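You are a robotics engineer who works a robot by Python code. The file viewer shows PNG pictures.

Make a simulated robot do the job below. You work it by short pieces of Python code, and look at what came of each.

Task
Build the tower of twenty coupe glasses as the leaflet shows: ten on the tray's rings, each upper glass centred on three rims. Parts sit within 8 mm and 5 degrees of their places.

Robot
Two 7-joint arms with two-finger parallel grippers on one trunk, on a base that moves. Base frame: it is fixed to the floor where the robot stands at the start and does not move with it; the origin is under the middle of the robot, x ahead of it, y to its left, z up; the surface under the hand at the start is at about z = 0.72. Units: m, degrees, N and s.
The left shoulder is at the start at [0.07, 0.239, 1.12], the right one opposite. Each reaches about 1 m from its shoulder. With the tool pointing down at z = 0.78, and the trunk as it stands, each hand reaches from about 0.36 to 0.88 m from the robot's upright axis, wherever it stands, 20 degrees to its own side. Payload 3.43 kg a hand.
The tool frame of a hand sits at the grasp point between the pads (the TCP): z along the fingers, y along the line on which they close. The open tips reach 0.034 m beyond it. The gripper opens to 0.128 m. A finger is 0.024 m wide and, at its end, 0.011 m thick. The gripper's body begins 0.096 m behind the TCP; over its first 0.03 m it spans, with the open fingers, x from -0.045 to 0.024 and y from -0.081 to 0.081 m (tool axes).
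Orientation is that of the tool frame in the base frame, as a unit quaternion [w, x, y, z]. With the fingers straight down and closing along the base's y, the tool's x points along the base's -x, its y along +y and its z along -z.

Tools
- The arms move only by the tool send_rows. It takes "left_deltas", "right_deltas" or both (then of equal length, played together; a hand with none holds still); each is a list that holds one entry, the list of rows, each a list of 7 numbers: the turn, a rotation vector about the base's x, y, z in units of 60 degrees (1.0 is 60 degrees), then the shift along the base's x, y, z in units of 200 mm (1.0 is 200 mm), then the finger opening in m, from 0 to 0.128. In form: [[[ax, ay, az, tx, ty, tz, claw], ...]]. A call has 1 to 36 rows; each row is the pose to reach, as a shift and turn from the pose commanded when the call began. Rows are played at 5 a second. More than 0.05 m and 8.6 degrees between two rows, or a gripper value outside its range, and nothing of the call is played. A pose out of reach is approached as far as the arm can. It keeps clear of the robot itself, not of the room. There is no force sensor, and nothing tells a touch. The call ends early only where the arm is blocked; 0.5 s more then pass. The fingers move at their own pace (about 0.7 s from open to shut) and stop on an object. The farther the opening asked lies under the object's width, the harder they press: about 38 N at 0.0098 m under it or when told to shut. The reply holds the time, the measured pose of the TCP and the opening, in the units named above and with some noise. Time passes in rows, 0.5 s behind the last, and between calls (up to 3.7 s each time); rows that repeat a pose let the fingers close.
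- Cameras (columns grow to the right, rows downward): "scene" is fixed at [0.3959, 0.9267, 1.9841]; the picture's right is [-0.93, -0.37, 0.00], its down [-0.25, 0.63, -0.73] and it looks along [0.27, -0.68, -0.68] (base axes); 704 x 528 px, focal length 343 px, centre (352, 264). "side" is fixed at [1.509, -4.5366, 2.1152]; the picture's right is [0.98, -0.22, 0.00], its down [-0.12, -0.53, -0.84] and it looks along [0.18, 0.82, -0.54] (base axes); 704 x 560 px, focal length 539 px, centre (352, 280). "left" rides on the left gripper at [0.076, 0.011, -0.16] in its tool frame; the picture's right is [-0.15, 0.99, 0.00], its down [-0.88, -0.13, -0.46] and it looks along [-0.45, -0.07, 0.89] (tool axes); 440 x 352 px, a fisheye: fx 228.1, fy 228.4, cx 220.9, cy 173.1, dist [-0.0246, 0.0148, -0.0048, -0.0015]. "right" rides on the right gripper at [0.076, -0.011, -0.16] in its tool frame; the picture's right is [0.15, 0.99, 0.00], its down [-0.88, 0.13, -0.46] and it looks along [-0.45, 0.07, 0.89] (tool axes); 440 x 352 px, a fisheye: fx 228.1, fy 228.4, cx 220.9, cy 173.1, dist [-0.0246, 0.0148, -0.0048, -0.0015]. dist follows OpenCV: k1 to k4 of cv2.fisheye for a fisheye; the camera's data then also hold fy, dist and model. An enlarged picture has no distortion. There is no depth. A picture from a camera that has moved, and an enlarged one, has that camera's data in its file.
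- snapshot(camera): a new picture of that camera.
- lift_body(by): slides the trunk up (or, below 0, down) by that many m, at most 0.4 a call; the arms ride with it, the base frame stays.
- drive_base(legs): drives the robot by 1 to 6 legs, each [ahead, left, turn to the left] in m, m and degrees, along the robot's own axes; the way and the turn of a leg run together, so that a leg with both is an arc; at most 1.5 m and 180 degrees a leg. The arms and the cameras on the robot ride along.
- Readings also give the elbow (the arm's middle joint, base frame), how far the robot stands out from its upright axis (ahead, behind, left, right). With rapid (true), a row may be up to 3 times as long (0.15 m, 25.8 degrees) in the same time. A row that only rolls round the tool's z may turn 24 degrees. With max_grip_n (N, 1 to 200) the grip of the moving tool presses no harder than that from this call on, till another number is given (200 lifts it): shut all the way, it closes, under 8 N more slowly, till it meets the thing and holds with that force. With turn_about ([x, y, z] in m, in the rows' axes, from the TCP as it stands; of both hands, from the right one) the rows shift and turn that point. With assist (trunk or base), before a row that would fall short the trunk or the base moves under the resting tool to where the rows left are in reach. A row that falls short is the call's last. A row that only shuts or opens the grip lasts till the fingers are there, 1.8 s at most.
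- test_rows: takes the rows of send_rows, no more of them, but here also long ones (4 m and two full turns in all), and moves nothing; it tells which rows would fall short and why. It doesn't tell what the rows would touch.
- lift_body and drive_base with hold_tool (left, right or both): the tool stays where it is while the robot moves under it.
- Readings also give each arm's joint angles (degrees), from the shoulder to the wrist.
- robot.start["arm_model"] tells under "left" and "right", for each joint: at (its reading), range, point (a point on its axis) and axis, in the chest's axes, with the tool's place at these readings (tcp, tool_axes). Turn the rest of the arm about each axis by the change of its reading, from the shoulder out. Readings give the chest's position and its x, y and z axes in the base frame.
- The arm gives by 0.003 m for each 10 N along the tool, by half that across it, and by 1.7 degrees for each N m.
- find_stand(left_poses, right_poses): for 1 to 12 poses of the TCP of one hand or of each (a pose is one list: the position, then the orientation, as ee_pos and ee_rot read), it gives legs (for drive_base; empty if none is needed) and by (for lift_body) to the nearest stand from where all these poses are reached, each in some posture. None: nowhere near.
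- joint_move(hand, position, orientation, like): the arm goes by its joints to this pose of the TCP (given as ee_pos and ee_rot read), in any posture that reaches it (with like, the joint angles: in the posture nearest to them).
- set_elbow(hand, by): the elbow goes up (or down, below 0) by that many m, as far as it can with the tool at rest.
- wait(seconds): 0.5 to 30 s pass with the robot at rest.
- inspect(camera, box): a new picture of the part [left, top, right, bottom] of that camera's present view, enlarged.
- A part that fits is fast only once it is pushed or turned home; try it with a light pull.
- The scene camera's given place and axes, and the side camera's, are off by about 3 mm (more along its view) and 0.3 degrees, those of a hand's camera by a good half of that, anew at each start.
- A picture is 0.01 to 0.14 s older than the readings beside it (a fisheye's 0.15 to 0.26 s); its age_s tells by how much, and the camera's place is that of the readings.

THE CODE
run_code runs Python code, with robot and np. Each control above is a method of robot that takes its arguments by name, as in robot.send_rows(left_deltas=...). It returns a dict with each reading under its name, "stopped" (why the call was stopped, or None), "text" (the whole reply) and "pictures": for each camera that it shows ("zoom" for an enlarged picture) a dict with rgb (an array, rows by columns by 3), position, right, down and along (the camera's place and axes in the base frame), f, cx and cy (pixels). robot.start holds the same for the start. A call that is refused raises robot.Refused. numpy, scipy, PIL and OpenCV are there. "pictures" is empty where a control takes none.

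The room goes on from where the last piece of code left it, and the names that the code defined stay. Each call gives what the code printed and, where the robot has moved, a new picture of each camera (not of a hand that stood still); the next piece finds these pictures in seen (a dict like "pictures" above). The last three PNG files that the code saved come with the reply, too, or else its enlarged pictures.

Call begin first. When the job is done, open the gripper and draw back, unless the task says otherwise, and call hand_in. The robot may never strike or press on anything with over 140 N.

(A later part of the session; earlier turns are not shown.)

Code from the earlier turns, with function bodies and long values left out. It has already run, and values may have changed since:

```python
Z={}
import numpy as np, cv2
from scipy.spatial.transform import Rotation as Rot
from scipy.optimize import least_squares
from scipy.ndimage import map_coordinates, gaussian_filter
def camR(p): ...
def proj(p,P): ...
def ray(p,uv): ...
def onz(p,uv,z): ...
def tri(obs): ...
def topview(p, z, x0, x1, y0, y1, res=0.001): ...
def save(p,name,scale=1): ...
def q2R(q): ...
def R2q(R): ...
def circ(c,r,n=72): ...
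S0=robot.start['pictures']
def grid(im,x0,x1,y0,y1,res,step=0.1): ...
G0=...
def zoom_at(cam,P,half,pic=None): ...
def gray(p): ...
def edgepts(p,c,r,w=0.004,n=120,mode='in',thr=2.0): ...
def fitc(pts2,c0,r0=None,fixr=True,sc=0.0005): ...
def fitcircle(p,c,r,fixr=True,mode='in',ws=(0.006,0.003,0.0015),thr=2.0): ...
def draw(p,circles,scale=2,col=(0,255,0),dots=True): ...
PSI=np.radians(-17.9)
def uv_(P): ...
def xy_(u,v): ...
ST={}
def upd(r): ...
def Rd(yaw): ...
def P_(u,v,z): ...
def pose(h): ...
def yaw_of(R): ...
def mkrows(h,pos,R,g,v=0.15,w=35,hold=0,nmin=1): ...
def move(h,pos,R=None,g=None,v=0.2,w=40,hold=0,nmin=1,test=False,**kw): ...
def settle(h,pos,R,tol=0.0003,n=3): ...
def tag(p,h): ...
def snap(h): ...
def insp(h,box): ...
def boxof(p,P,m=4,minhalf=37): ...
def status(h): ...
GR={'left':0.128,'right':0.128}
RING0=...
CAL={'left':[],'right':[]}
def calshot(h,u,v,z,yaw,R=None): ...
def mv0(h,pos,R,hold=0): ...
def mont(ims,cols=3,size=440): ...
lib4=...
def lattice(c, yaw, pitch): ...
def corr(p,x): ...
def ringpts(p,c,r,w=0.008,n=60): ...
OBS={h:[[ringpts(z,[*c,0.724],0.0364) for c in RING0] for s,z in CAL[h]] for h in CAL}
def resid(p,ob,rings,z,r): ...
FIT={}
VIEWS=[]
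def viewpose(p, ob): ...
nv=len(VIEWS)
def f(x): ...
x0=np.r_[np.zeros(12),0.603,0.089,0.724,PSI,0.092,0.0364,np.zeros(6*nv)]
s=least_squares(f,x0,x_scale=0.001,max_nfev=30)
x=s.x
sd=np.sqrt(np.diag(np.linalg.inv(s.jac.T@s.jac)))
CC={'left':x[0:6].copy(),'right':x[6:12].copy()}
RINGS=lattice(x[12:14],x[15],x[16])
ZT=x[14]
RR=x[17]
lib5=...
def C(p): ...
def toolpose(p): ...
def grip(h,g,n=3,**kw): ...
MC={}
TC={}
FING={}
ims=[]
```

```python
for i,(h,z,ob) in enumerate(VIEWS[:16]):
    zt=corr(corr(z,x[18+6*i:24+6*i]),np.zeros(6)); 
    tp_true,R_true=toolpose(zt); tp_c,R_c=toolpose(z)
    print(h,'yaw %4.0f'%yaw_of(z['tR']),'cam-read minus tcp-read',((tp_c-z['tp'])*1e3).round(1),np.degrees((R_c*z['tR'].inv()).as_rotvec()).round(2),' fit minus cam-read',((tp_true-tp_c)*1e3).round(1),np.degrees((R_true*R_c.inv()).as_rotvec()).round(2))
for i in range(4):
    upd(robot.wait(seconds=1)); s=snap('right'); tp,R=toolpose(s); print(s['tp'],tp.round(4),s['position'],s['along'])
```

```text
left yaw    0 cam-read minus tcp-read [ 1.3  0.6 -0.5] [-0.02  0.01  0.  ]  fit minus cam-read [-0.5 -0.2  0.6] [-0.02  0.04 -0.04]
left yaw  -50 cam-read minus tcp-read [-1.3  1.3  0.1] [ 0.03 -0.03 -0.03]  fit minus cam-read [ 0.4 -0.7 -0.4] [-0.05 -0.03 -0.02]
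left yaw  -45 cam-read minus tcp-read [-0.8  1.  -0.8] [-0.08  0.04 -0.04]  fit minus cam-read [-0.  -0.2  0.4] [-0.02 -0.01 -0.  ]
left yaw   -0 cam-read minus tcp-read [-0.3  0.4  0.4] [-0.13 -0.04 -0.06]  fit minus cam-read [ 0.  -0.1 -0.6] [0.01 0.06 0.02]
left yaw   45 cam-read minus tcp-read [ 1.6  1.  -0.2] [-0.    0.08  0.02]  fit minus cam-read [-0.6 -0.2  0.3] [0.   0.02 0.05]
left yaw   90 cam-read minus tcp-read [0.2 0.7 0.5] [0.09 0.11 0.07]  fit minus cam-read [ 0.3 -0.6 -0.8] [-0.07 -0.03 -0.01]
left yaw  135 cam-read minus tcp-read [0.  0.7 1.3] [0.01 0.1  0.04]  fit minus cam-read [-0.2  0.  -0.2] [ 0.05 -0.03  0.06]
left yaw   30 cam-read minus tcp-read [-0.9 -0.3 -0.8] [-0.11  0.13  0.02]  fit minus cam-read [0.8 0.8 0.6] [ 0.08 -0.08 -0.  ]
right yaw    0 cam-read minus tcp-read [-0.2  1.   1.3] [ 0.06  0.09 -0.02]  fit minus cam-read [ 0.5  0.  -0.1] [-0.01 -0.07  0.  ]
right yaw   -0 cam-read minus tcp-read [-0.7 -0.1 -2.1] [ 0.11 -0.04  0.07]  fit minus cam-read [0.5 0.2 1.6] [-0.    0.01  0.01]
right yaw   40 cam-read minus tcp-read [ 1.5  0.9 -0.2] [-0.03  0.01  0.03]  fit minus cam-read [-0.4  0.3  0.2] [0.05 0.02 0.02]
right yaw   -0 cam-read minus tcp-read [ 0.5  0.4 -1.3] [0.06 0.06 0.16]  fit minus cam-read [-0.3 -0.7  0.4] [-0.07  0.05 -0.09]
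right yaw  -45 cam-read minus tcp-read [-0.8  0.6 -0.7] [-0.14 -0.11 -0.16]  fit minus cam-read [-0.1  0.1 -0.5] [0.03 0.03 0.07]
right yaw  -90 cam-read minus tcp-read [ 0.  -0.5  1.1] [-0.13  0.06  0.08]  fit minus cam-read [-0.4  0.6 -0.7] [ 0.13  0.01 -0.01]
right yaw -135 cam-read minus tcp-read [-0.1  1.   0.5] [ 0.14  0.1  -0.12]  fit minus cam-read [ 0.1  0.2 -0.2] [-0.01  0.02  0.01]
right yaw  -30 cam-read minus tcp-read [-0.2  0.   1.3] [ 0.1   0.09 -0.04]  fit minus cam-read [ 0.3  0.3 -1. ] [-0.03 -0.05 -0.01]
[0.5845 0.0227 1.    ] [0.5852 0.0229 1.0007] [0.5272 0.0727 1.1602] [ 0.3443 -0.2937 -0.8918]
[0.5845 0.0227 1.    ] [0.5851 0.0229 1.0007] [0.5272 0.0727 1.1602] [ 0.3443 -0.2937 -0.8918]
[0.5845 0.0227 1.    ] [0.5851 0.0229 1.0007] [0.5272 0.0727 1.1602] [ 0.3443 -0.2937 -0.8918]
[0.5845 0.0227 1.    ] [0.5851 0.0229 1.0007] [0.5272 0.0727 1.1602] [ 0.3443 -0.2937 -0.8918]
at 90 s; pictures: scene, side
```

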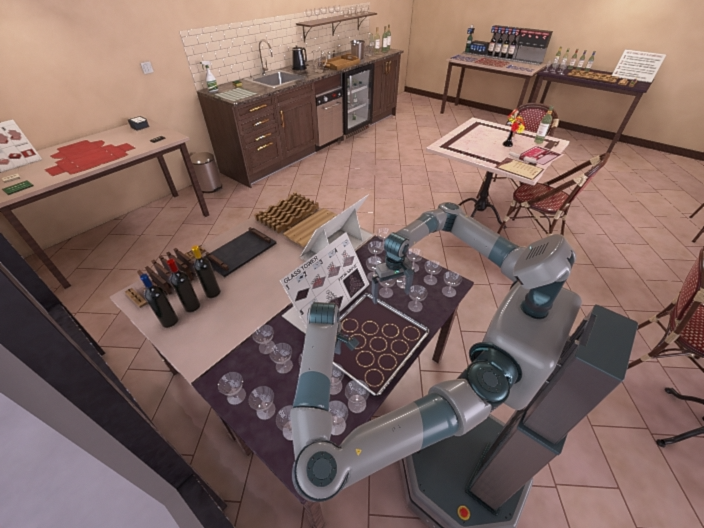

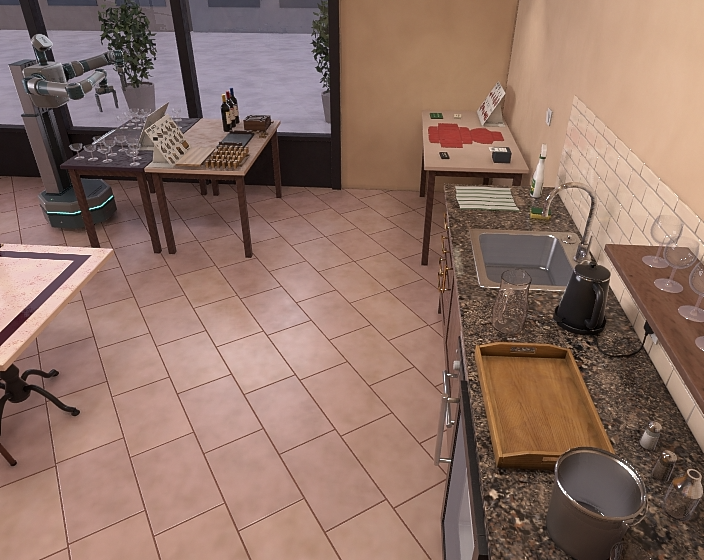

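```python
lib5=r'''
def toolpose_c(p):
    R=Rot.from_matrix(camR(p).T@MC[p['hand']])
    return np.asarray(p['position'])-R.apply(TC[p['hand']]),R
def setcam(p,tp,R):
    h=p['hand']; q=dict(p); M=MC[h]@R.as_matrix().T
    q['right'],q['down'],q['along']=M; q['position']=tp+R.apply(TC[h])
    q=corr(q,CC[h]); q['bp'],q['bR']=tp,R
    return q
def C(p):
    tp,R=toolpose_c(p)
    return setcam(p,(tp+p['tp'])/2,Rot.from_rotvec((R*p['tR'].inv()).as_rotvec()*0.5)*p['tR'])
def grip(h,g,n=3,**kw):
    GR[h]=g
    return upd(robot.send_rows(**{h+'_deltas':[[[0,0,0,0,0,0,float(g)]]*n]},**kw))
def look(h,pts,m=5):
    s=C(snap(h)); return C(insp(h,boxof(s,pts,m)))
def glasspts(c,z0): return np.r_[circ([c[0],c[1],z0],0.036,24),circ([c[0],c[1],z0+0.1],0.047,24)]
'''
open('lib5.py','w').write(lib5); exec(lib5)
SV={k:[] for k in G0}
def survey(h,u,v,z,yaw,names):
    move(h,P_(u,v,z),Rd(yaw)); upd(robot.wait(seconds=0.6))
    s=C(snap(h))
    for n in names:
        SV[n].append(C(insp(h,boxof(s,glasspts(G0[n],0.722),5))))
survey('right',0.55,-0.10,1.0,0,['R1','R2','R3','R4'])
survey('right',0.62,-0.14,0.95,-20,['R1','R3','R4','R5','R6'])
survey('left',0.55,0.62,1.0,0,['L1','L2','L3','L4','L5','L6'])
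survey('left',0.66,0.66,0.95,20,['L4','L5','L6','L7','L8'])
ims=[]
for n in ['R1','R3','R4','L4','L5','L6']:
    for p in SV[n]: ims.append(draw(p,[([*G0[n],0.722],0.034),([*G0[n],0.822],0.044)],1))
save(mont(ims,4,380),'a.png')
```

```text
at 101 s; pictures: scene, right, left, side, a.png
```

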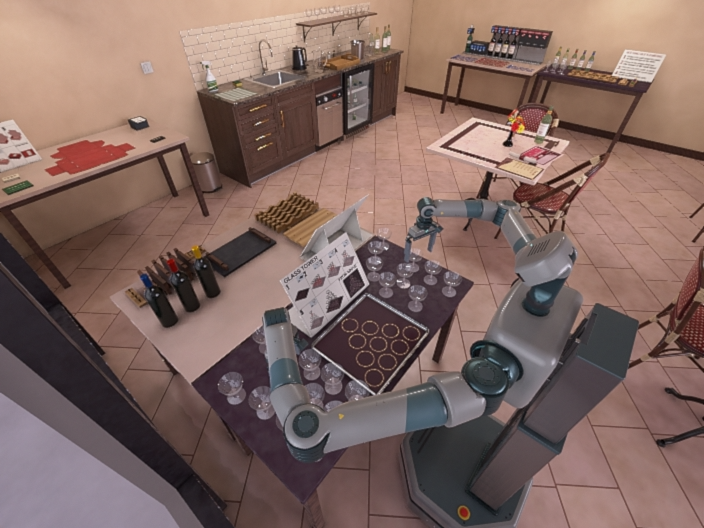

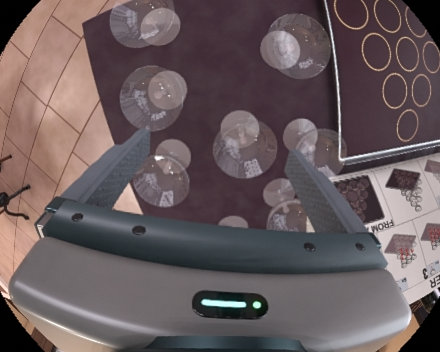

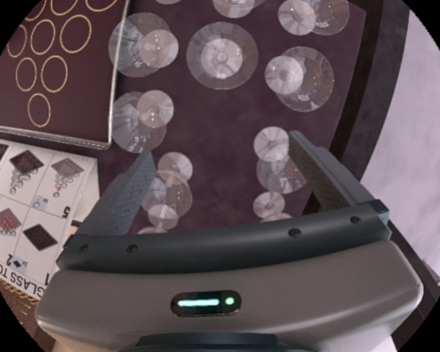

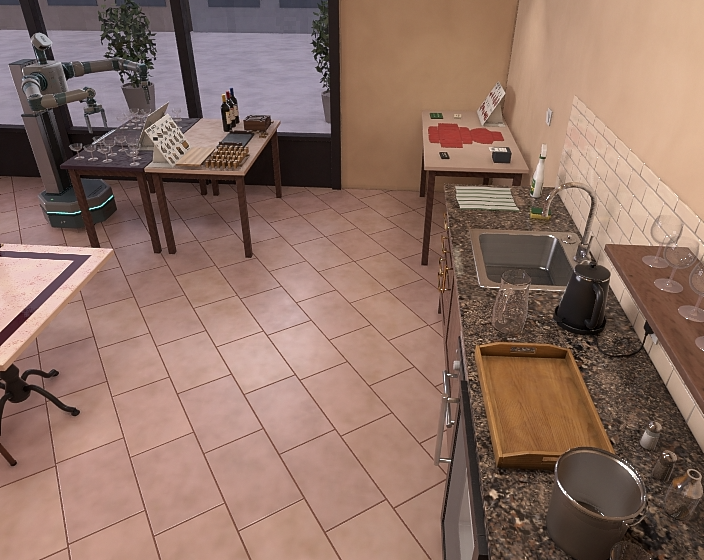

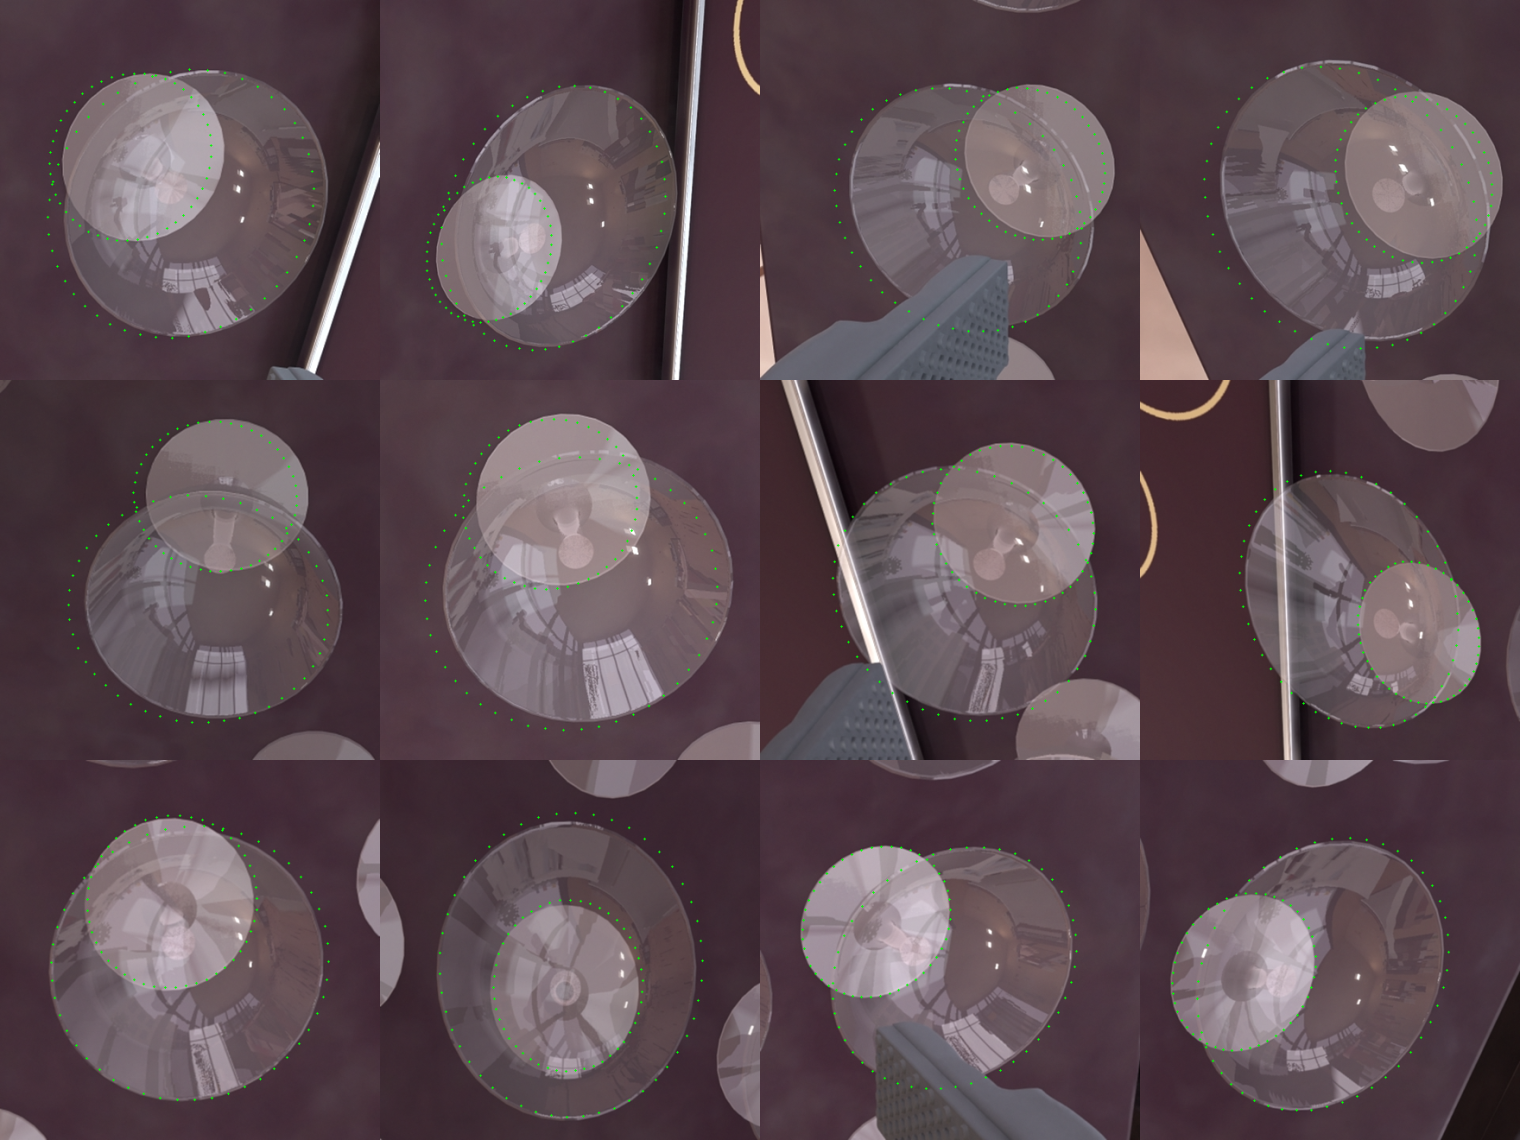

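```python
lib6=r'''
def grads(p):
    if '_gx' not in p:
        g=gaussian_filter(np.asarray(p['rgb'],float).mean(2),1.0); p['_gy'],p['_gx']=np.gradient(g)
    return p['_gx'],p['_gy']
def cscore(p,cs,r,n=72,clip=3.0):
    gx,gy=grads(p); cs=np.asarray(cs,float).reshape(-1,3)
    P=circ([0,0,0],r,n)[None]+cs[:,None,:]; uv=proj(p,P)
    t=np.roll(uv,-1,1)-np.roll(uv,1,1); t/=np.linalg.norm(t,axis=2,keepdims=True)
    nr=np.stack([t[...,1],-t[...,0]],-1); nr*=np.sign(((uv-uv.mean(1,keepdims=True))*nr).sum(2))[...,None]
    co=[uv[...,1],uv[...,0]]
    a=map_coordinates(gx,co,order=1); b=map_coordinates(gy,co,order=1)
    d=-(a*nr[...,0]+b*nr[...,1]); tt=np.abs(a*t[...,0]+b*t[...,1])
    return np.clip(d-tt,0,clip).mean(1)/clip
def search(p,c,r,rad=0.008,step=0.0005):
    s=np.arange(-rad,rad+1e-9,step); X,Y=np.meshgrid(s,s)
    cs=np.stack([c[0]+X.ravel(),c[1]+Y.ravel(),np.full(X.size,c[2])],-1)
    sc=cscore(p,cs,r); i=sc.argmax(); return cs[i],sc[i]
'''
open('lib6.py','w').write(lib6); exec(lib6)
E=[];G1={}
for n,ps in SV.items():
    for p in ps:
        cf,s1=search(p,[*G0[n],0.724],0.034,0.01)
        cf,rf,nf=fitcircle(p,cf,0.034,False,ws=(0.0015,0.001))
        best=max([(search(p,[cf[0],cf[1],0.822],r,0.004)+(r,)) for r in (0.042,0.0425,0.043,0.0435,0.044)],key=lambda t:t[1])
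        cr,rr,nr=fitcircle(p,best[0],best[2],False,ws=(0.001,0.0008),thr=1.0)
        print(n,cf.round(4),round(rf,4),nf,'|',cr.round(4),round(rr,4),nr,round(best[1],2))
        E.append((n,p,edgepts(p,cf,rf,0.0008),edgepts(p,cr,rr,0.0008,thr=1.0))); G1[n]=cf[:2]
names=list(G1)
def f(x):
    out=[]
    for k,(n,p,ef,er) in enumerate(E):
        c=x[4+2*names.index(n):][:2]+x[4+2*len(names)+2*k:][:2]
        out+=[(np.hypot(*(onz(p,ef,x[0])[:,:2]-c).T)-x[1])[::2],(np.hypot(*(onz(p,er,x[2])[:,:2]-c).T)-x[3])[::2]]
    out.append(x[4+2*len(names):]*1.0)
    return np.concatenate(out)
s=least_squares(f,np.r_[0.724,0.034,0.822,0.043,np.array([G1[n] for n in names]).ravel(),np.zeros(2*len(E))],loss='soft_l1',f_scale=0.0002,x_scale=0.001,max_nfev=30)
print(s.x[:4].round(5),np.median(abs(f(s.x))))
```

```text
L1 [0.5967 0.3685 0.724 ] 0.0338 119 | [0.5968 0.3688 0.822 ] 0.0435 116 0.94
L2 [0.6383 0.4691 0.724 ] 0.0337 118 | [0.6385 0.4692 0.822 ] 0.0435 120 1.0
L3 [0.671  0.5734 0.724 ] 0.0338 120 | [0.6712 0.5735 0.822 ] 0.0435 115 0.91
L4 [0.707  0.3365 0.724 ] 0.0339 120 | [0.7071 0.3367 0.822 ] 0.0435 107 0.82
L4 [0.7088 0.3362 0.724 ] 0.0339 119 | [0.7087 0.3364 0.822 ] 0.0435 112 0.87
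L5 [0.74   0.4384 0.724 ] 0.0338 120 | [0.7401 0.4386 0.822 ] 0.0435 115 0.95
L5 [0.7417 0.4381 0.724 ] 0.0337 119 | [0.7416 0.4383 0.822 ] 0.0435 120 1.0
L6 [0.7761 0.5411 0.724 ] 0.0339 120 | [0.7762 0.5412 0.822 ] 0.0436 104 0.78
L6 [0.7774 0.5407 0.724 ] 0.0339 120 | [0.7772 0.5408 0.822 ] 0.0435 109 0.91
L7 [0.8131 0.3131 0.724 ] 0.0339 120 | [0.8129 0.3134 0.822 ] 0.0435 106 0.87
L8 [0.9025 0.514  0.724 ] 0.034 108 | [0.9021 0.5142 0.822 ] 0.0438 86 0.6
R1 [ 0.5037 -0.1821  0.724 ] 0.0339 119 | [ 0.5037 -0.182   0.822 ] 0.0437 108 0.98
R1 [ 0.5047 -0.1824  0.724 ] 0.0338 119 | [ 0.5047 -0.1824  0.822 ] 0.0435 119 1.0
R2 [ 0.3703 -0.3345  0.724 ] 0.0339 119 | [ 0.3703 -0.3344  0.822 ] 0.0436 117 0.98
R3 [ 0.4731 -0.3818  0.724 ] 0.0339 120 | [ 0.4732 -0.3816  0.822 ] 0.0436 106 0.82
R3 [ 0.4745 -0.3816  0.724 ] 0.0338 119 | [ 0.4745 -0.3814  0.822 ] 0.0435 114 0.91
R4 [ 0.5963 -0.3086  0.724 ] 0.034 117 | [ 0.5963 -0.3085  0.822 ] 0.0436 113 0.98
R4 [ 0.5973 -0.3086  0.724 ] 0.0338 119 | [ 0.5972 -0.3085  0.822 ] 0.0435 108 0.88
R5 [ 0.5821 -0.4399  0.724 ] 0.034 117 | [ 0.5819 -0.4396  0.822 ] 0.0436 97 0.81
R6 [ 0.6609 -0.215   0.724 ] 0.034 109 | [ 0.6608 -0.2156  0.822 ] 0.044 77 0.57
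[0.72152 0.03407 0.81985 0.04385] 0.0001063555556822457
at 101 s; pictures: none, as the robot has not moved
```

```python
lib7=r'''
RRIM=0.0438; RFOOT=0.034; DF=0.0983; HG=0.100; ZRIM0=0.820
def fit3(p,c,r,ws=(0.0012,0.0008),thr=1.0,freez=True,mode='in'):
    c=np.array(c,float); n=0
    for w in ws:
        e=edgepts(p,c,r,w,thr=thr,mode=mode,n=160)
        if len(e)<15: return c,0
        z0=c[2]
        f=lambda x: np.r_[np.hypot(*(onz(p,e,x[2] if freez else z0)[:,:2]-x[:2]).T)-r,(x[2]-z0)*0.02]
        s=least_squares(f,c,loss='cauchy',f_scale=0.00015,x_scale=0.001); c=s.x
        if not freez: c[2]=z0
        n=(np.abs(f(c)[:-1])<0.0003).sum()/160
    return c,n
def find(p,c,r,rad=0.006,dz=(0,),freez=True):
    best=None; c=np.asarray(c,float); d=c-p['position']; d=d/d[2]
    for z in dz:
        b=search(p,c+d*z,r,rad)
        if best is None or b[1]>best[1]: best=b
    return fit3(p,best[0],r,freez=freez)
def findglass(p,c,rad=0.006,dz=(-0.002,0,0.002),radf=0.003):
    cr,nr=find(p,c,RRIM,rad,dz)
    cf,nf=find(p,cr-[0,0,DF],RFOOT,radf,freez=False)
    return cr,nr,cf,nf
def clearance(c,yaw,others,w=0.104,off=0.0):
    R=Rd(yaw); m=1
    for o in others:
        d=R.inv().apply([o[0]-c[0],o[1]-c[1],0]); dx=max(abs(d[0]-off)-0.012,0)
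        dy=max(abs(d[1])-(w/2+0.012),w/2-abs(d[1]),0)
        m=min(m,np.hypot(dx,dy)-RRIM)
    return m
def mm(a): return np.round(np.asarray(a)*1e3,1)
def intool(p,X): return p['bR'].inv().apply(np.asarray(X)-p['bp'])
def nudge(h,d,R=None,hold=1,v=0.05,**kw):
    p,_=pose(h); r=move(h,p+np.asarray(d),R,v=v,hold=hold,nmin=2,**kw); return r
def gview(p,cr,cf,extra=()):
    return draw(p,[(cr,RRIM),(cf,RFOOT)]+list(extra),1)
'''
open('lib7.py','w').write(lib7); exec(lib7)
TAB={n:np.array(G1.get(n,G0[n]),float) for n in G0}
def pickyaw(n,pref=0,rng=(-50,50)):
    oth=[c for k,c in TAB.items() if k!=n]
    ys=np.arange(rng[0],rng[1]+1,5); cl=np.array([clearance(TAB[n],y,oth) for y in ys])
    i=np.argmax(np.minimum(cl,0.016)-np.abs(ys-pref)*2e-5); return ys[i],cl[i]
for n in TAB: print(n,uv_(TAB[n]),pickyaw(n))
VIS=[]
def approach(h,n,yaw,depth=0.015,off=0.0,ztrans=0.98):
    c=TAB[n]; R=Rd(yaw); o=R.apply([off,0,0])
    p,_=pose(h)
    if p[2]<ztrans-0.01: move(h,[p[0],p[1],ztrans])
    move(h,np.r_[c,max(p[2],ztrans)]+o,R,g=0.106)
    move(h,np.r_[c,ZRIM0+0.034+0.015]+o,R,v=0.15,hold=2)
    im=look(h,glasspts(c,0.72)); cr,nr,cf,nf=findglass(im,[*c,ZRIM0],0.008)
    print(n,'hover: rim',cr.round(4),'%.2f'%nr,'foot-rim',mm(cf-cr)[:2],'%.2f'%nf,'in tool',mm(intool(im,cr))); VIS.append(gview(im,cr,cf))
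    if nr<0.4 or abs(cr[2]-ZRIM0)>0.005 or np.linalg.norm(cf[:2]-cr[:2])>0.002: raise RuntimeError('poor fit')
    TAB[n]=cr[:2].copy()
    d=cr+o+[0,0,0.034-depth]-im['bp']
    if np.linalg.norm(d[:2])>0.002: nudge(h,[d[0],d[1],0],R); d[:2]=0
    nudge(h,d,R,v=0.06,hold=2)
    for k in range(3):
        im=look(h,glasspts(cr,0.72)); cr,nr,cf,nf=findglass(im,cr,0.004)
        t=intool(im,cr); print('  down: rim',cr.round(4),'%.2f'%nr,'foot-rim',mm(cf-cr)[:2],'%.2f'%nf,'in tool',mm(t))
        d=cr+o+[0,0,0.034-depth]-im['bp']
        if nr<0.3: raise RuntimeError('poor fit')
        if np.linalg.norm(d[:2])<0.0009 and abs(d[2])<0.0025 or k==2: break
        nudge(h,d,None,hold=2)
    VIS.append(gview(im,cr,cf)); return im,cr,cf
VIS=[]
im,cr,cf=approach('right','R1',0); status('right')
save(mont(VIS,2,600),'a.png')
```

```text
L1 [0.455 0.534] (np.int64(35), np.float64(0.016885698340282147))
L2 [0.463 0.643] (np.int64(40), np.float64(0.01728141475643051))
L3 [0.462 0.752] (np.int64(-40), np.float64(0.018213804019672368))
L4 [0.571 0.538] (np.int64(-40), np.float64(0.01590648707905868))
L5 [0.571 0.645] (np.int64(-45), np.float64(0.02034397860604218))
L6 [0.574 0.753] (np.int64(40), np.float64(0.018427315652610646))
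L7 [0.677 0.548] (np.int64(0), np.float64(0.052800323156863165))
L8 [0.701 0.766] (np.int64(0), np.float64(0.07605262902611462))
L9 [0.786 0.599] (np.int64(0), np.float64(0.052800323156863165))
L10 [0.832 0.802] (np.int64(0), np.float64(0.07605262902611462))
L11 [0.91  0.583] (np.int64(0), np.float64(0.07376353591585041))
R1 [ 0.536 -0.018] (np.int64(0), np.float64(0.07432832754146579))
R2 [ 0.455 -0.204] (np.int64(0), np.float64(0.06510937186229634))
R3 [ 0.569 -0.217] (np.int64(0), np.float64(0.04923800266024666))
R4 [ 0.663 -0.11 ] (np.int64(20), np.float64(0.01755061416188016))
R5 [ 0.689 -0.24 ] (np.int64(0), np.float64(0.02327037506474563))
R6 [ 0.695 -0.001] (np.int64(20), np.float64(0.01755061416188016))
R7 [ 0.812 -0.053] (np.int64(0), np.float64(0.03156692488473432))
R8 [ 0.883 -0.164] (np.int64(0), np.float64(0.024686915811803982))
R9 [ 0.919 -0.292] (np.int64(0), np.float64(0.024686915811803982))
R1 hover: rim [ 0.5071 -0.1763  0.8243] 0.12 foot-rim [ 1.6 -3. ] 0.10 in tool [ 0.5  7.6 41.9]
Traceback (most recent call last):
  File "code18", line 69, in <module>
    im,cr,cf=approach('right','R1',0); status('right')
             ~~~~~~~~^^^^^^^^^^^^^^^^
  File "code18", line 55, in approach
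    if nr<0.4 or abs(cr[2]-ZRIM0)>0.005 or np.linalg.norm(cf[:2]-cr[:2])>0.002: raise RuntimeError('poor fit')
                                                                                ^^^^^^^^^^^^^^^^^^^^^^^^^^^^^^
RuntimeError: poor fit
at 106 s; pictures: scene, right, side, 195_zoom.png
```

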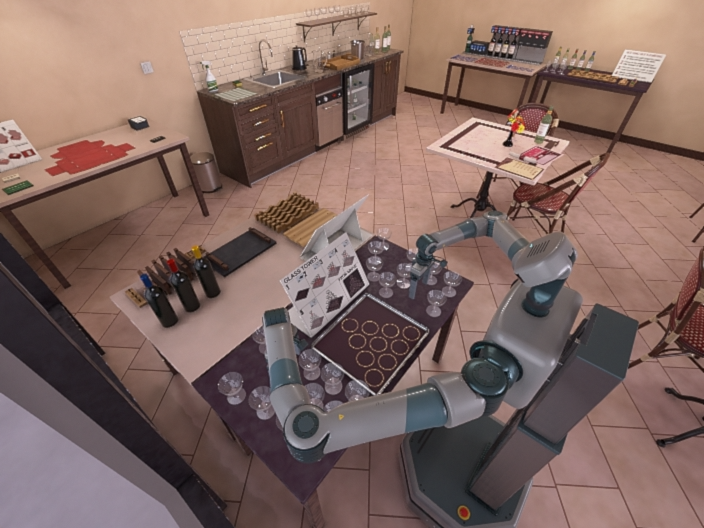

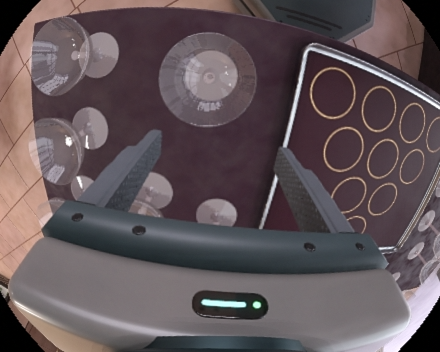

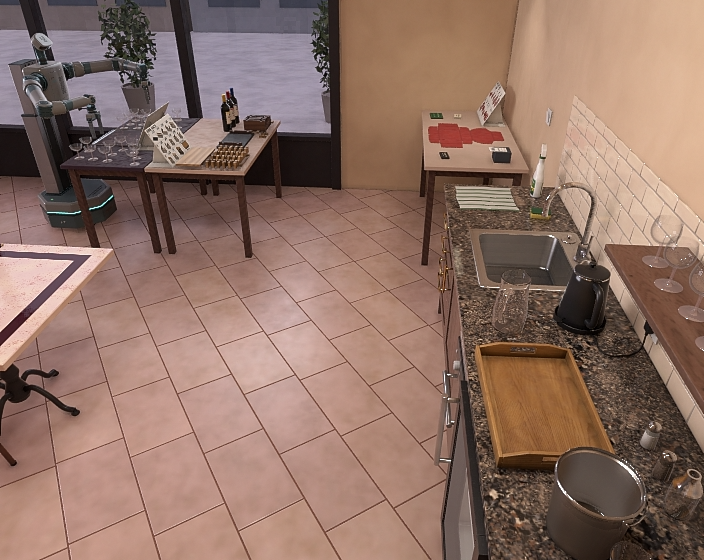

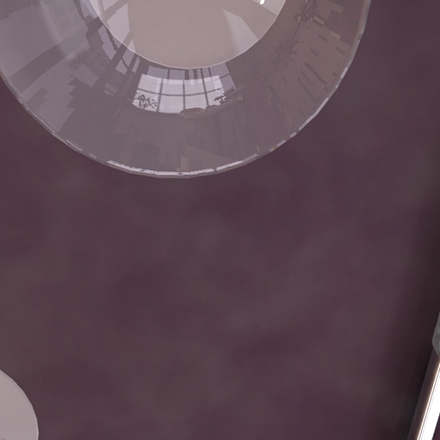

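```python
status('right'); status('left')
s=C(snap('right'))
print('rough',uv_(onz(s,(208,78),0.82)),uv_(onz(s,(209,77),0.722)))
c=onz(s,(209,77),0.722)
im=look('right',glasspts(c,0.72)); cr,nr,cf,nf=findglass(im,[c[0],c[1],0.82],0.008)
print(cr,nr,cf,nf,uv_(cr),'moved by',mm(cr[:2]-TAB['R1']))
sc=robot.snapshot(camera='scene')['pictures']['scene']
b=(0.2,1.25,-0.7,0.75,0.0014)
tv=topview(sc,0.722,*b)
for n,c in TAB.items(): cv2.circle(tv,(int((b[3]-c[1])/b[4]),int((b[1]-c[0])/b[4])),int(0.034/b[4]),(0,255,0),1)
for c in RINGS: cv2.circle(tv,(int((b[3]-c[1])/b[4]),int((b[1]-c[0])/b[4])),2,(0,255,0),1)
save(tv,'a.png'); save(gview(im,cr,cf),'b.png')
save(robot.inspect(camera='side',box=[50,80,170,180])['pictures']['zoom'],'c.png')
```

```text
right uvz [ 0.5373 -0.0198  0.8662] yaw 0.1 tilt 0.23 w 0.1058 elbow [ 0.375 -0.322  1.108] q [71.4, 53.0, -81.3, 121.5, -102.7, 90.4, -112.4] chest z 1.1952
left uvz [0.6608 0.6599 0.9481] yaw 20.2 tilt 0.16 w 0.1274 elbow [0.362 0.829 1.182] q [87.3, 57.7, -87.1, 92.9, -91.6, 90.5, -124.8] chest z 1.1952
rough [ 0.475 -0.038  0.82 ] [ 0.479 -0.041  0.722]
[ 0.44222946 -0.18341092  0.81987431] 0.725 [ 0.44222466 -0.18352239  0.72157431] 0.98125 [ 0.477 -0.039  0.82 ] moved by [-62.5  -1. ]
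at 106 s; pictures: a.png, b.png, c.png
```

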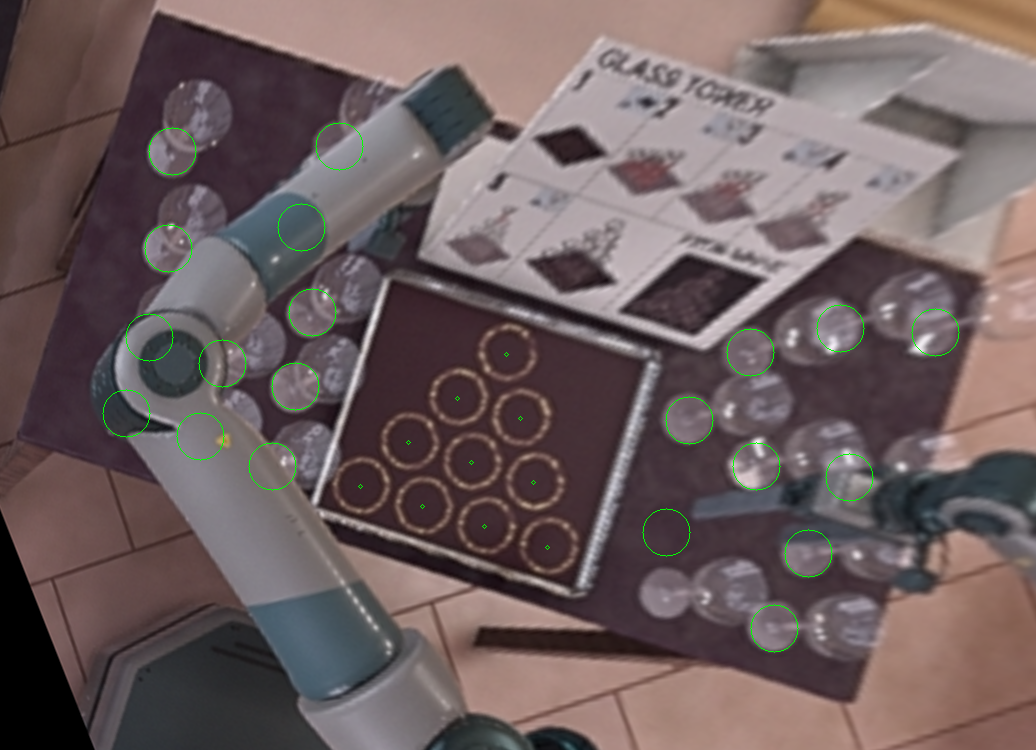

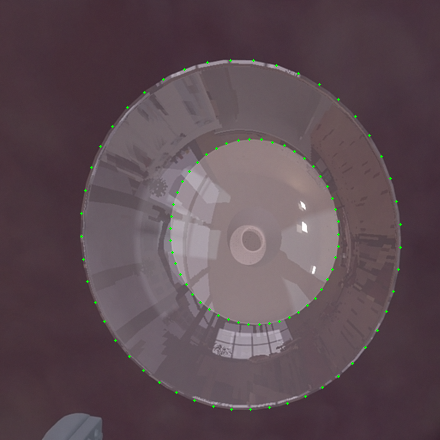

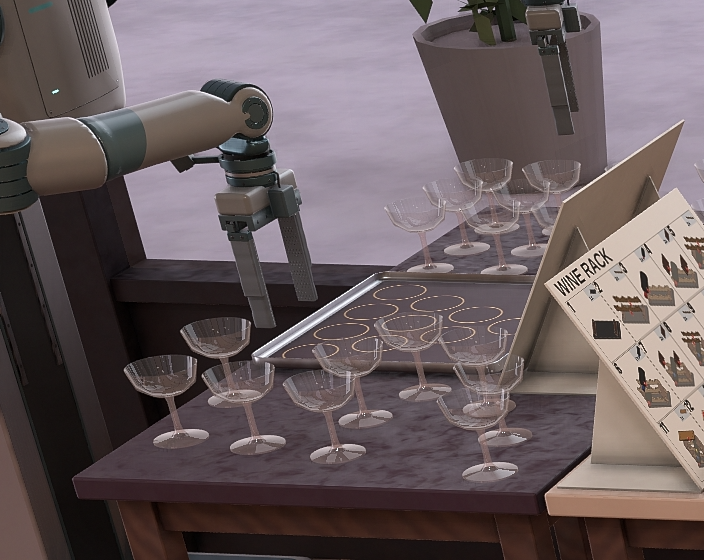

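```python
TAB['R1']=cr[:2].copy()
def approach(h,n,yaw,depth=0.015,off=0.0,ztrans=0.98):
    c=TAB[n]; R=Rd(yaw); o=R.apply([off,0,0])
    p,_=pose(h)
    if p[2]<ztrans-0.01: move(h,[p[0],p[1],ztrans],v=0.15)
    move(h,np.r_[c,max(p[2],ztrans)]+o,R,g=0.106)
    for zz in (0.06,0.015):
        move(h,np.r_[c,ZRIM0+0.034+zz]+o,R,v=0.15 if zz>0.03 else 0.08,hold=2)
        im=look(h,glasspts(c,0.72)); cr,nr,cf,nf=findglass(im,[*c,ZRIM0],0.008)
        print(n,'hover: rim',cr.round(4),'%.2f'%nr,'foot-rim',mm(cf-cr)[:2],'%.2f'%nf,'in tool',mm(intool(im,cr)))
        if nr<0.35 or abs(cr[2]-ZRIM0)>0.005 or np.linalg.norm(cf[:2]-cr[:2])>0.002:
            VIS.append(gview(im,cr,cf)); raise RuntimeError('poor fit')
        c=TAB[n]=cr[:2].copy()
    d=cr+o+[0,0,0.034-depth]-im['bp']
    if np.linalg.norm(d[:2])>0.002: nudge(h,[d[0],d[1],0],R); d[:2]=0
    nudge(h,d,R,v=0.06,hold=2)
    for k in range(3):
        im=look(h,glasspts(cr,0.72)); cr,nr,cf,nf=findglass(im,cr,0.004)
        t=intool(im,cr); print('  down: rim',cr.round(4),'%.2f'%nr,'foot-rim',mm(cf-cr)[:2],'%.2f'%nf,'in tool',mm(t))
        d=cr+o+[0,0,0.034-depth]-im['bp']
        if nr<0.3: VIS.append(gview(im,cr,cf)); raise RuntimeError('poor fit')
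        if np.linalg.norm(d[:2])<0.0009 and abs(d[2])<0.0025 or k==2: break
        nudge(h,d,None,hold=2)
    VIS.append(gview(im,cr,cf)); return im,cr,cf
VIS=[]
im,cr,cf=approach('right','R1',0,ztrans=0.93); status('right')
save(mont(VIS,1,700),'a.png')
```

```text
R1 hover: rim [ 0.4474 -0.1796  0.8158] 0.08 foot-rim [-1.2 -0.5] 0.10 in tool [-4.8  3.9 96.8]
Traceback (most recent call last):
  File "code20", line 27, in <module>
    im,cr,cf=approach('right','R1',0,ztrans=0.93); status('right')
             ~~~~~~~~^^^^^^^^^^^^^^^^^^^^^^^^^^^^
  File "code20", line 13, in approach
    VIS.append(gview(im,cr,cf)); raise RuntimeError('poor fit')
                                 ^^^^^^^^^^^^^^^^^^^^^^^^^^^^^^
RuntimeError: poor fit
at 109 s; pictures: scene, right, side, 209_zoom.png
```

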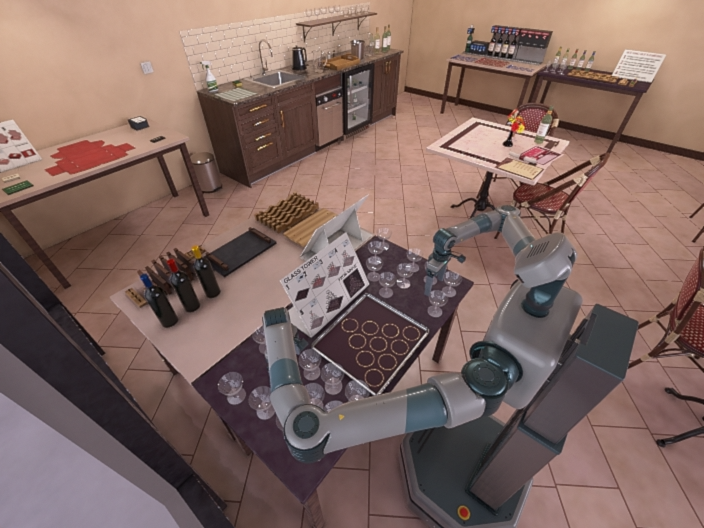

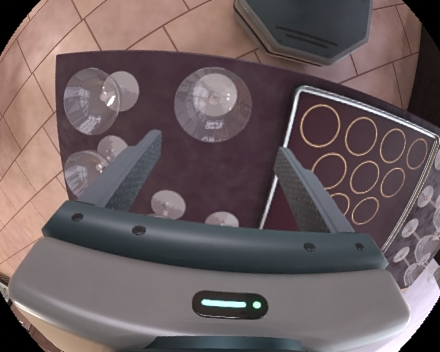

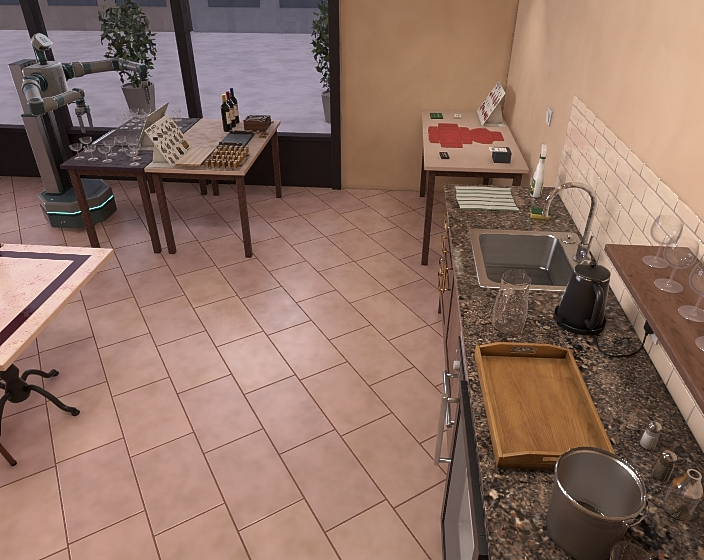

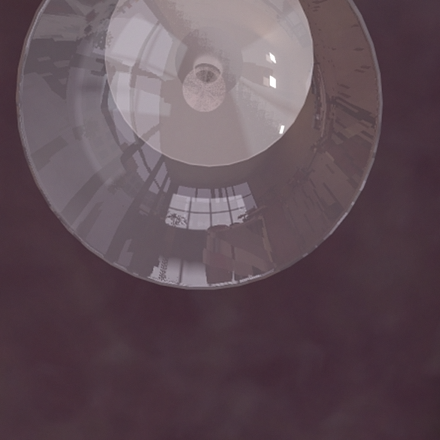

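```python
status('right'); print(ST['right_ee_pos'],TAB['R1'],ST['robot x, y, heading'])
print('seen cam',seen['right']['position'],seen['right']['along'],seen['right']['age_s'])
for i in range(2):
    upd(robot.wait(seconds=1.0)); s=C(snap('right')); print(s['position'],s['bp'],s['tp'])
    c=onz(s,(217,95),0.722)
    im=look('right',glasspts(c,0.72)); cr,nr,cf,nf=findglass(im,[c[0],c[1],0.82],0.012)
    print(cr,nr,cf,nf,uv_(cr),'moved by',mm(cr[:2]-TAB['R1']))
save(draw(s,[([*c,ZT],RR) for c in RINGS]+[([*c,0.722],0.034) for c in TAB.values()],2),'c.png')
sc=robot.snapshot(camera='scene')['pictures']['scene']
tv=topview(sc,0.722,*b)
for n,c in TAB.items(): cv2.circle(tv,(int((b[3]-c[1])/b[4]),int((b[1]-c[0])/b[4])),int(0.034/b[4]),(0,255,0),1)
save(tv,'a.png')
```

```text
right uvz [ 0.4767 -0.0376  0.9129] yaw 0.2 tilt 0.26 w 0.1058 elbow [ 0.345 -0.351  1.134] q [74.8, 59.5, -79.3, 133.4, -97.2, 93.4, -107.0] chest z 1.1939
[0.4421, -0.1823, 0.9129] [ 0.44222946 -0.18341092] [0.1046, 0.22, -17.9]
seen cam [ 0.3664 -0.1689  1.0718] [ 0.4464 -0.0738 -0.8918] 0.215
[ 0.36828907 -0.16805251  1.07115946] [ 0.44169395 -0.18186113  0.9126425 ] [ 0.4419 -0.1822  0.9129]
[ 0.41086357 -0.18443376  0.82038796] 0.8 [ 0.41096304 -0.18450795  0.72208796] 1.0 [ 0.448 -0.049  0.82 ] moved by [-31.4  -1. ]
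[ 0.36828907 -0.16805251  1.07115946] [ 0.44169395 -0.18186113  0.9126425 ] [ 0.4419 -0.1822  0.9129]
[ 0.41083987 -0.18442297  0.8203722 ] 0.79375 [ 0.41094146 -0.18449398  0.7220722 ] 1.0 [ 0.448 -0.049  0.82 ] moved by [-31.4  -1. ]
at 111 s; pictures: scene, side, c.png, a.png
```

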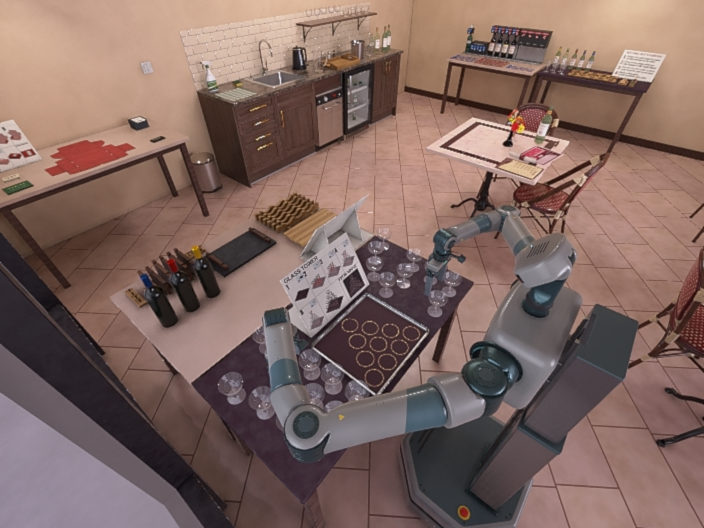

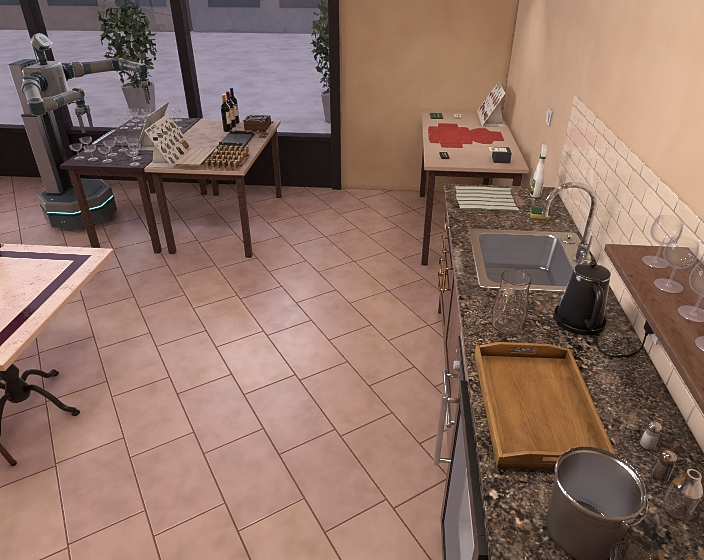

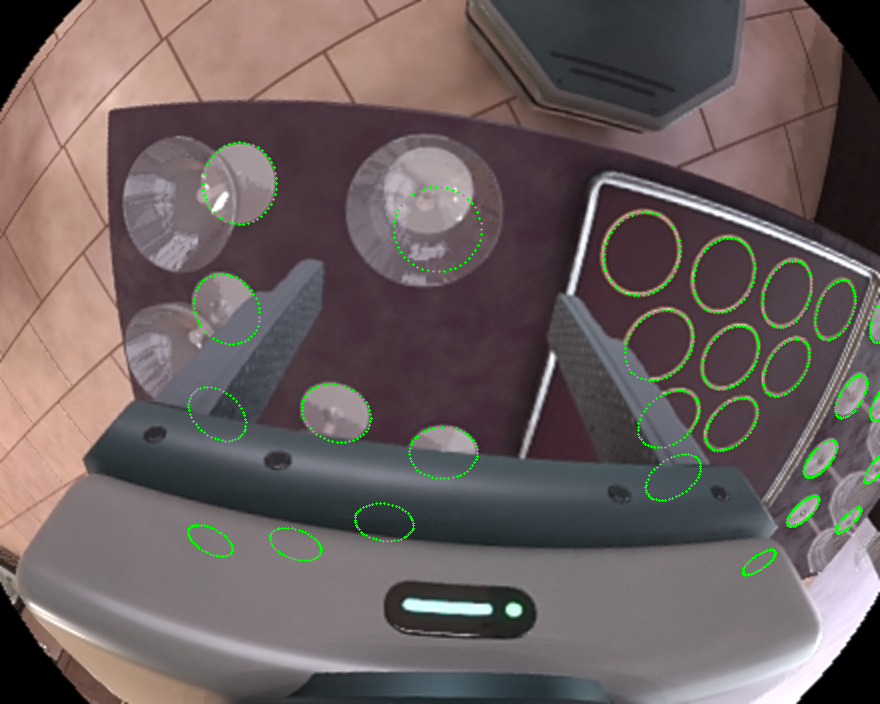

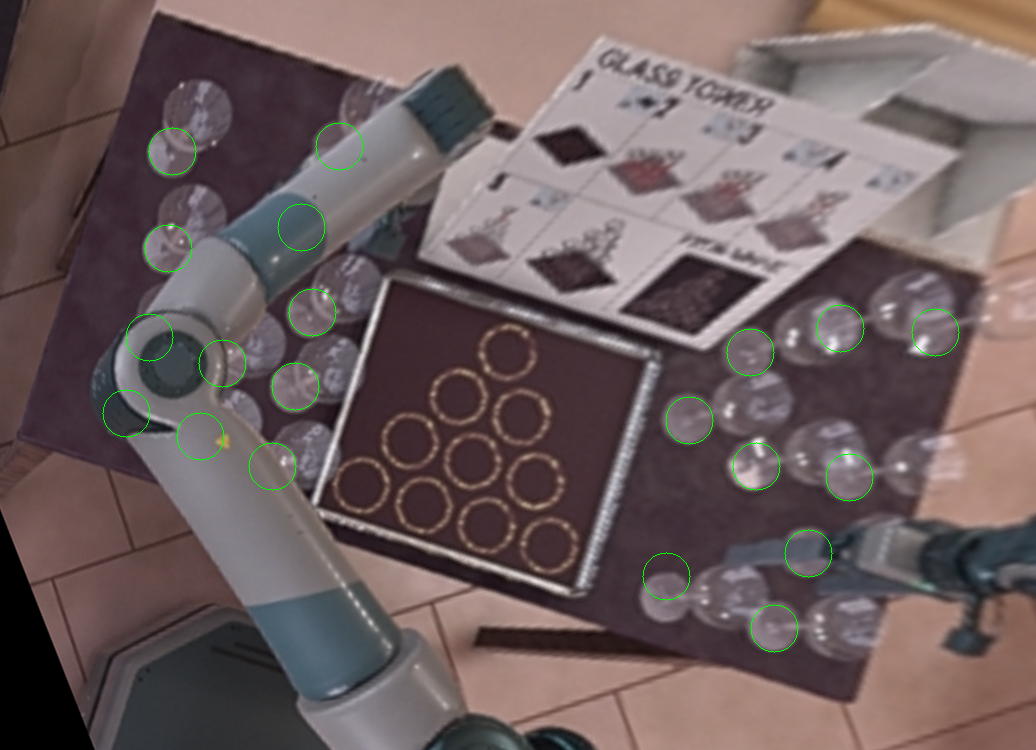

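```python
TAB['R1']=cr[:2].copy(); VIS=[]
im,cr,cf=approach('right','R1',0,ztrans=0.92); status('right')
save(mont(VIS,1,700),'a.png')
```

```text
R1 hover: rim [ 0.4107 -0.1844  0.8211] 0.83 foot-rim [ 0.  -0.2] 0.99 in tool [-0.6  0.2 93.3]
R1 hover: rim [ 0.4112 -0.1851  0.8195] 0.84 foot-rim [ 0.1 -0.1] 0.99 in tool [-0.8  0.8 49. ]
  down: rim [ 0.4105 -0.1845  0.8184] 0.84 foot-rim [-0.  -0.1] 1.00 in tool [ 0.5 -0.2 19.1]
right uvz [ 0.4473 -0.0491  0.837 ] yaw 0.1 tilt 0.11 w 0.1058 elbow [ 0.317 -0.36   1.106] q [65.7, 62.1, -84.2, 135.0, -109.3, 86.9, -107.1] chest z 1.1955
at 115 s; pictures: scene, right, side, a.png
```

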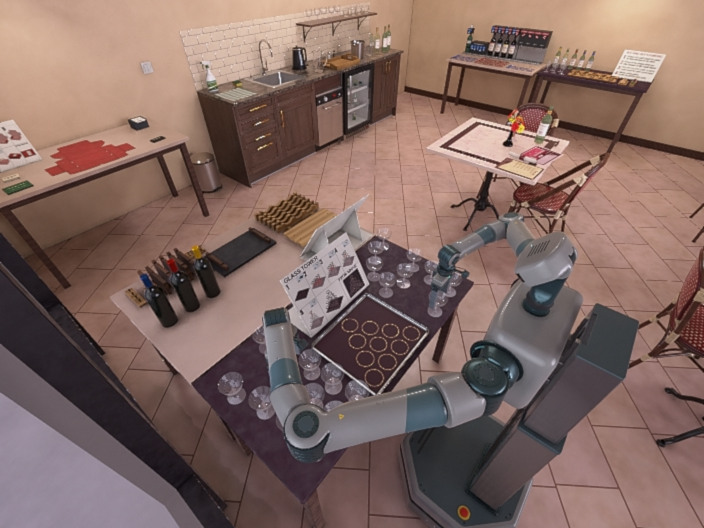

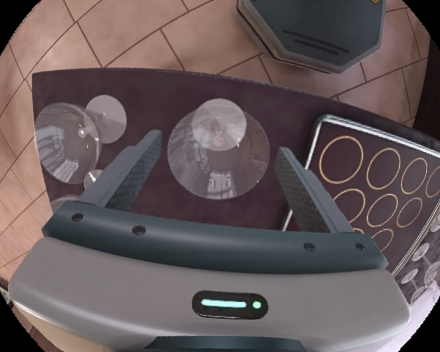

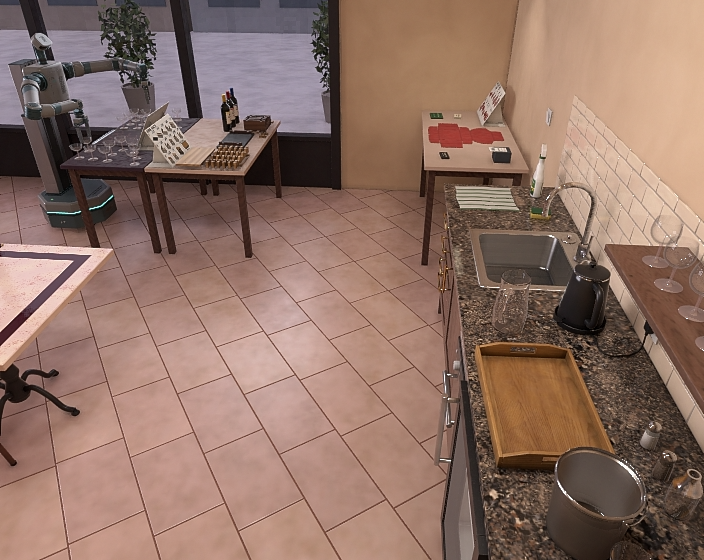

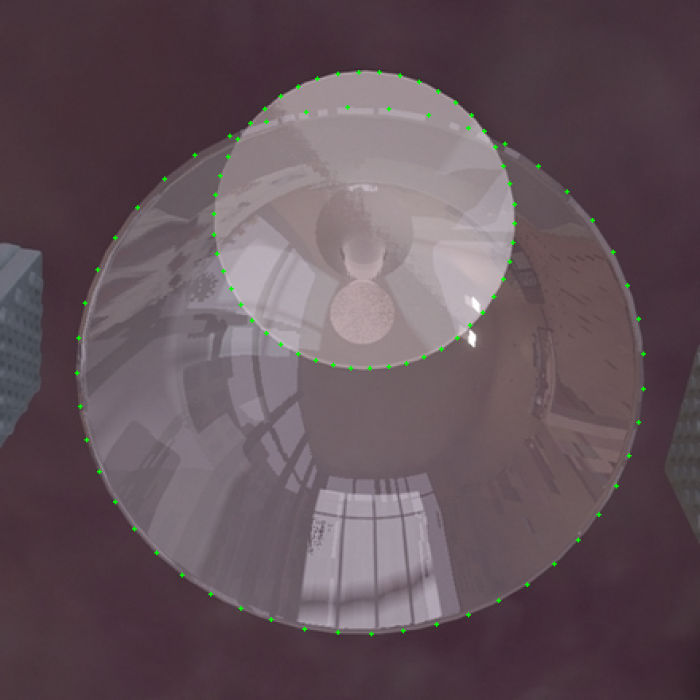

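```python
HOLD={}
def held(h,tag_='',rad=0.004,radf=0.006,m=5):
    s=C(snap(h)); c=s['bp']+s['bR'].apply(HOLD[h])
    im=C(insp(h,boxof(s,glasspts(c,c[2]-HG),m)))
    cr,nr,cf,nf=findglass(im,c,rad,radf=radf)
    t=intool(im,cr); tl=np.degrees(np.linalg.norm((cf-cr)[:2])/DF)
    print('  %s rim'%tag_,cr.round(4),'%.2f'%nr,'foot-rim',mm(cf-cr)[:2],'tilt %.1f'%tl,'%.2f'%nf,'in tool',mm(t),'w',ST[h+'_gripper_width'])
    if nr>0.25: HOLD[h]=t
    return im,cr,nr,cf,nf
HOLD['right']=intool(im,cr); VIS=[]
r=grip('right',0.0,n=5,max_grip_n=7); print(r['clock'],r['right_gripper_width'])
r=upd(robot.wait(seconds=0.5)); print(r['clock'],r['right_gripper_width'])
im,cr,nr,cf,nf=held('right','gripped'); VIS.append(gview(im,cr,cf))
if 0.082<ST['right_gripper_width']<0.091:
    nudge('right',[0,0,0.015],v=0.04,hold=2)
    im,cr,nr,cf,nf=held('right','lifted'); VIS.append(gview(im,cr,cf))
save(mont(VIS,2,600),'a.png')
```

```text
118.0 0.0846
118.5 0.0846
  gripped rim [ 0.4116 -0.184   0.82  ] 0.74 foot-rim [ 0.2 -0.2] tilt 0.1 1.00 in tool [ 0.7  0.8 18.3] w 0.0846
  lifted rim [ 0.411  -0.1827  0.8348] 0.72 foot-rim [-0.1 -0.2] tilt 0.1 1.00 in tool [ 0.7  0.8 18.4] w 0.0846
at 120 s; pictures: scene, right, side, a.png
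```

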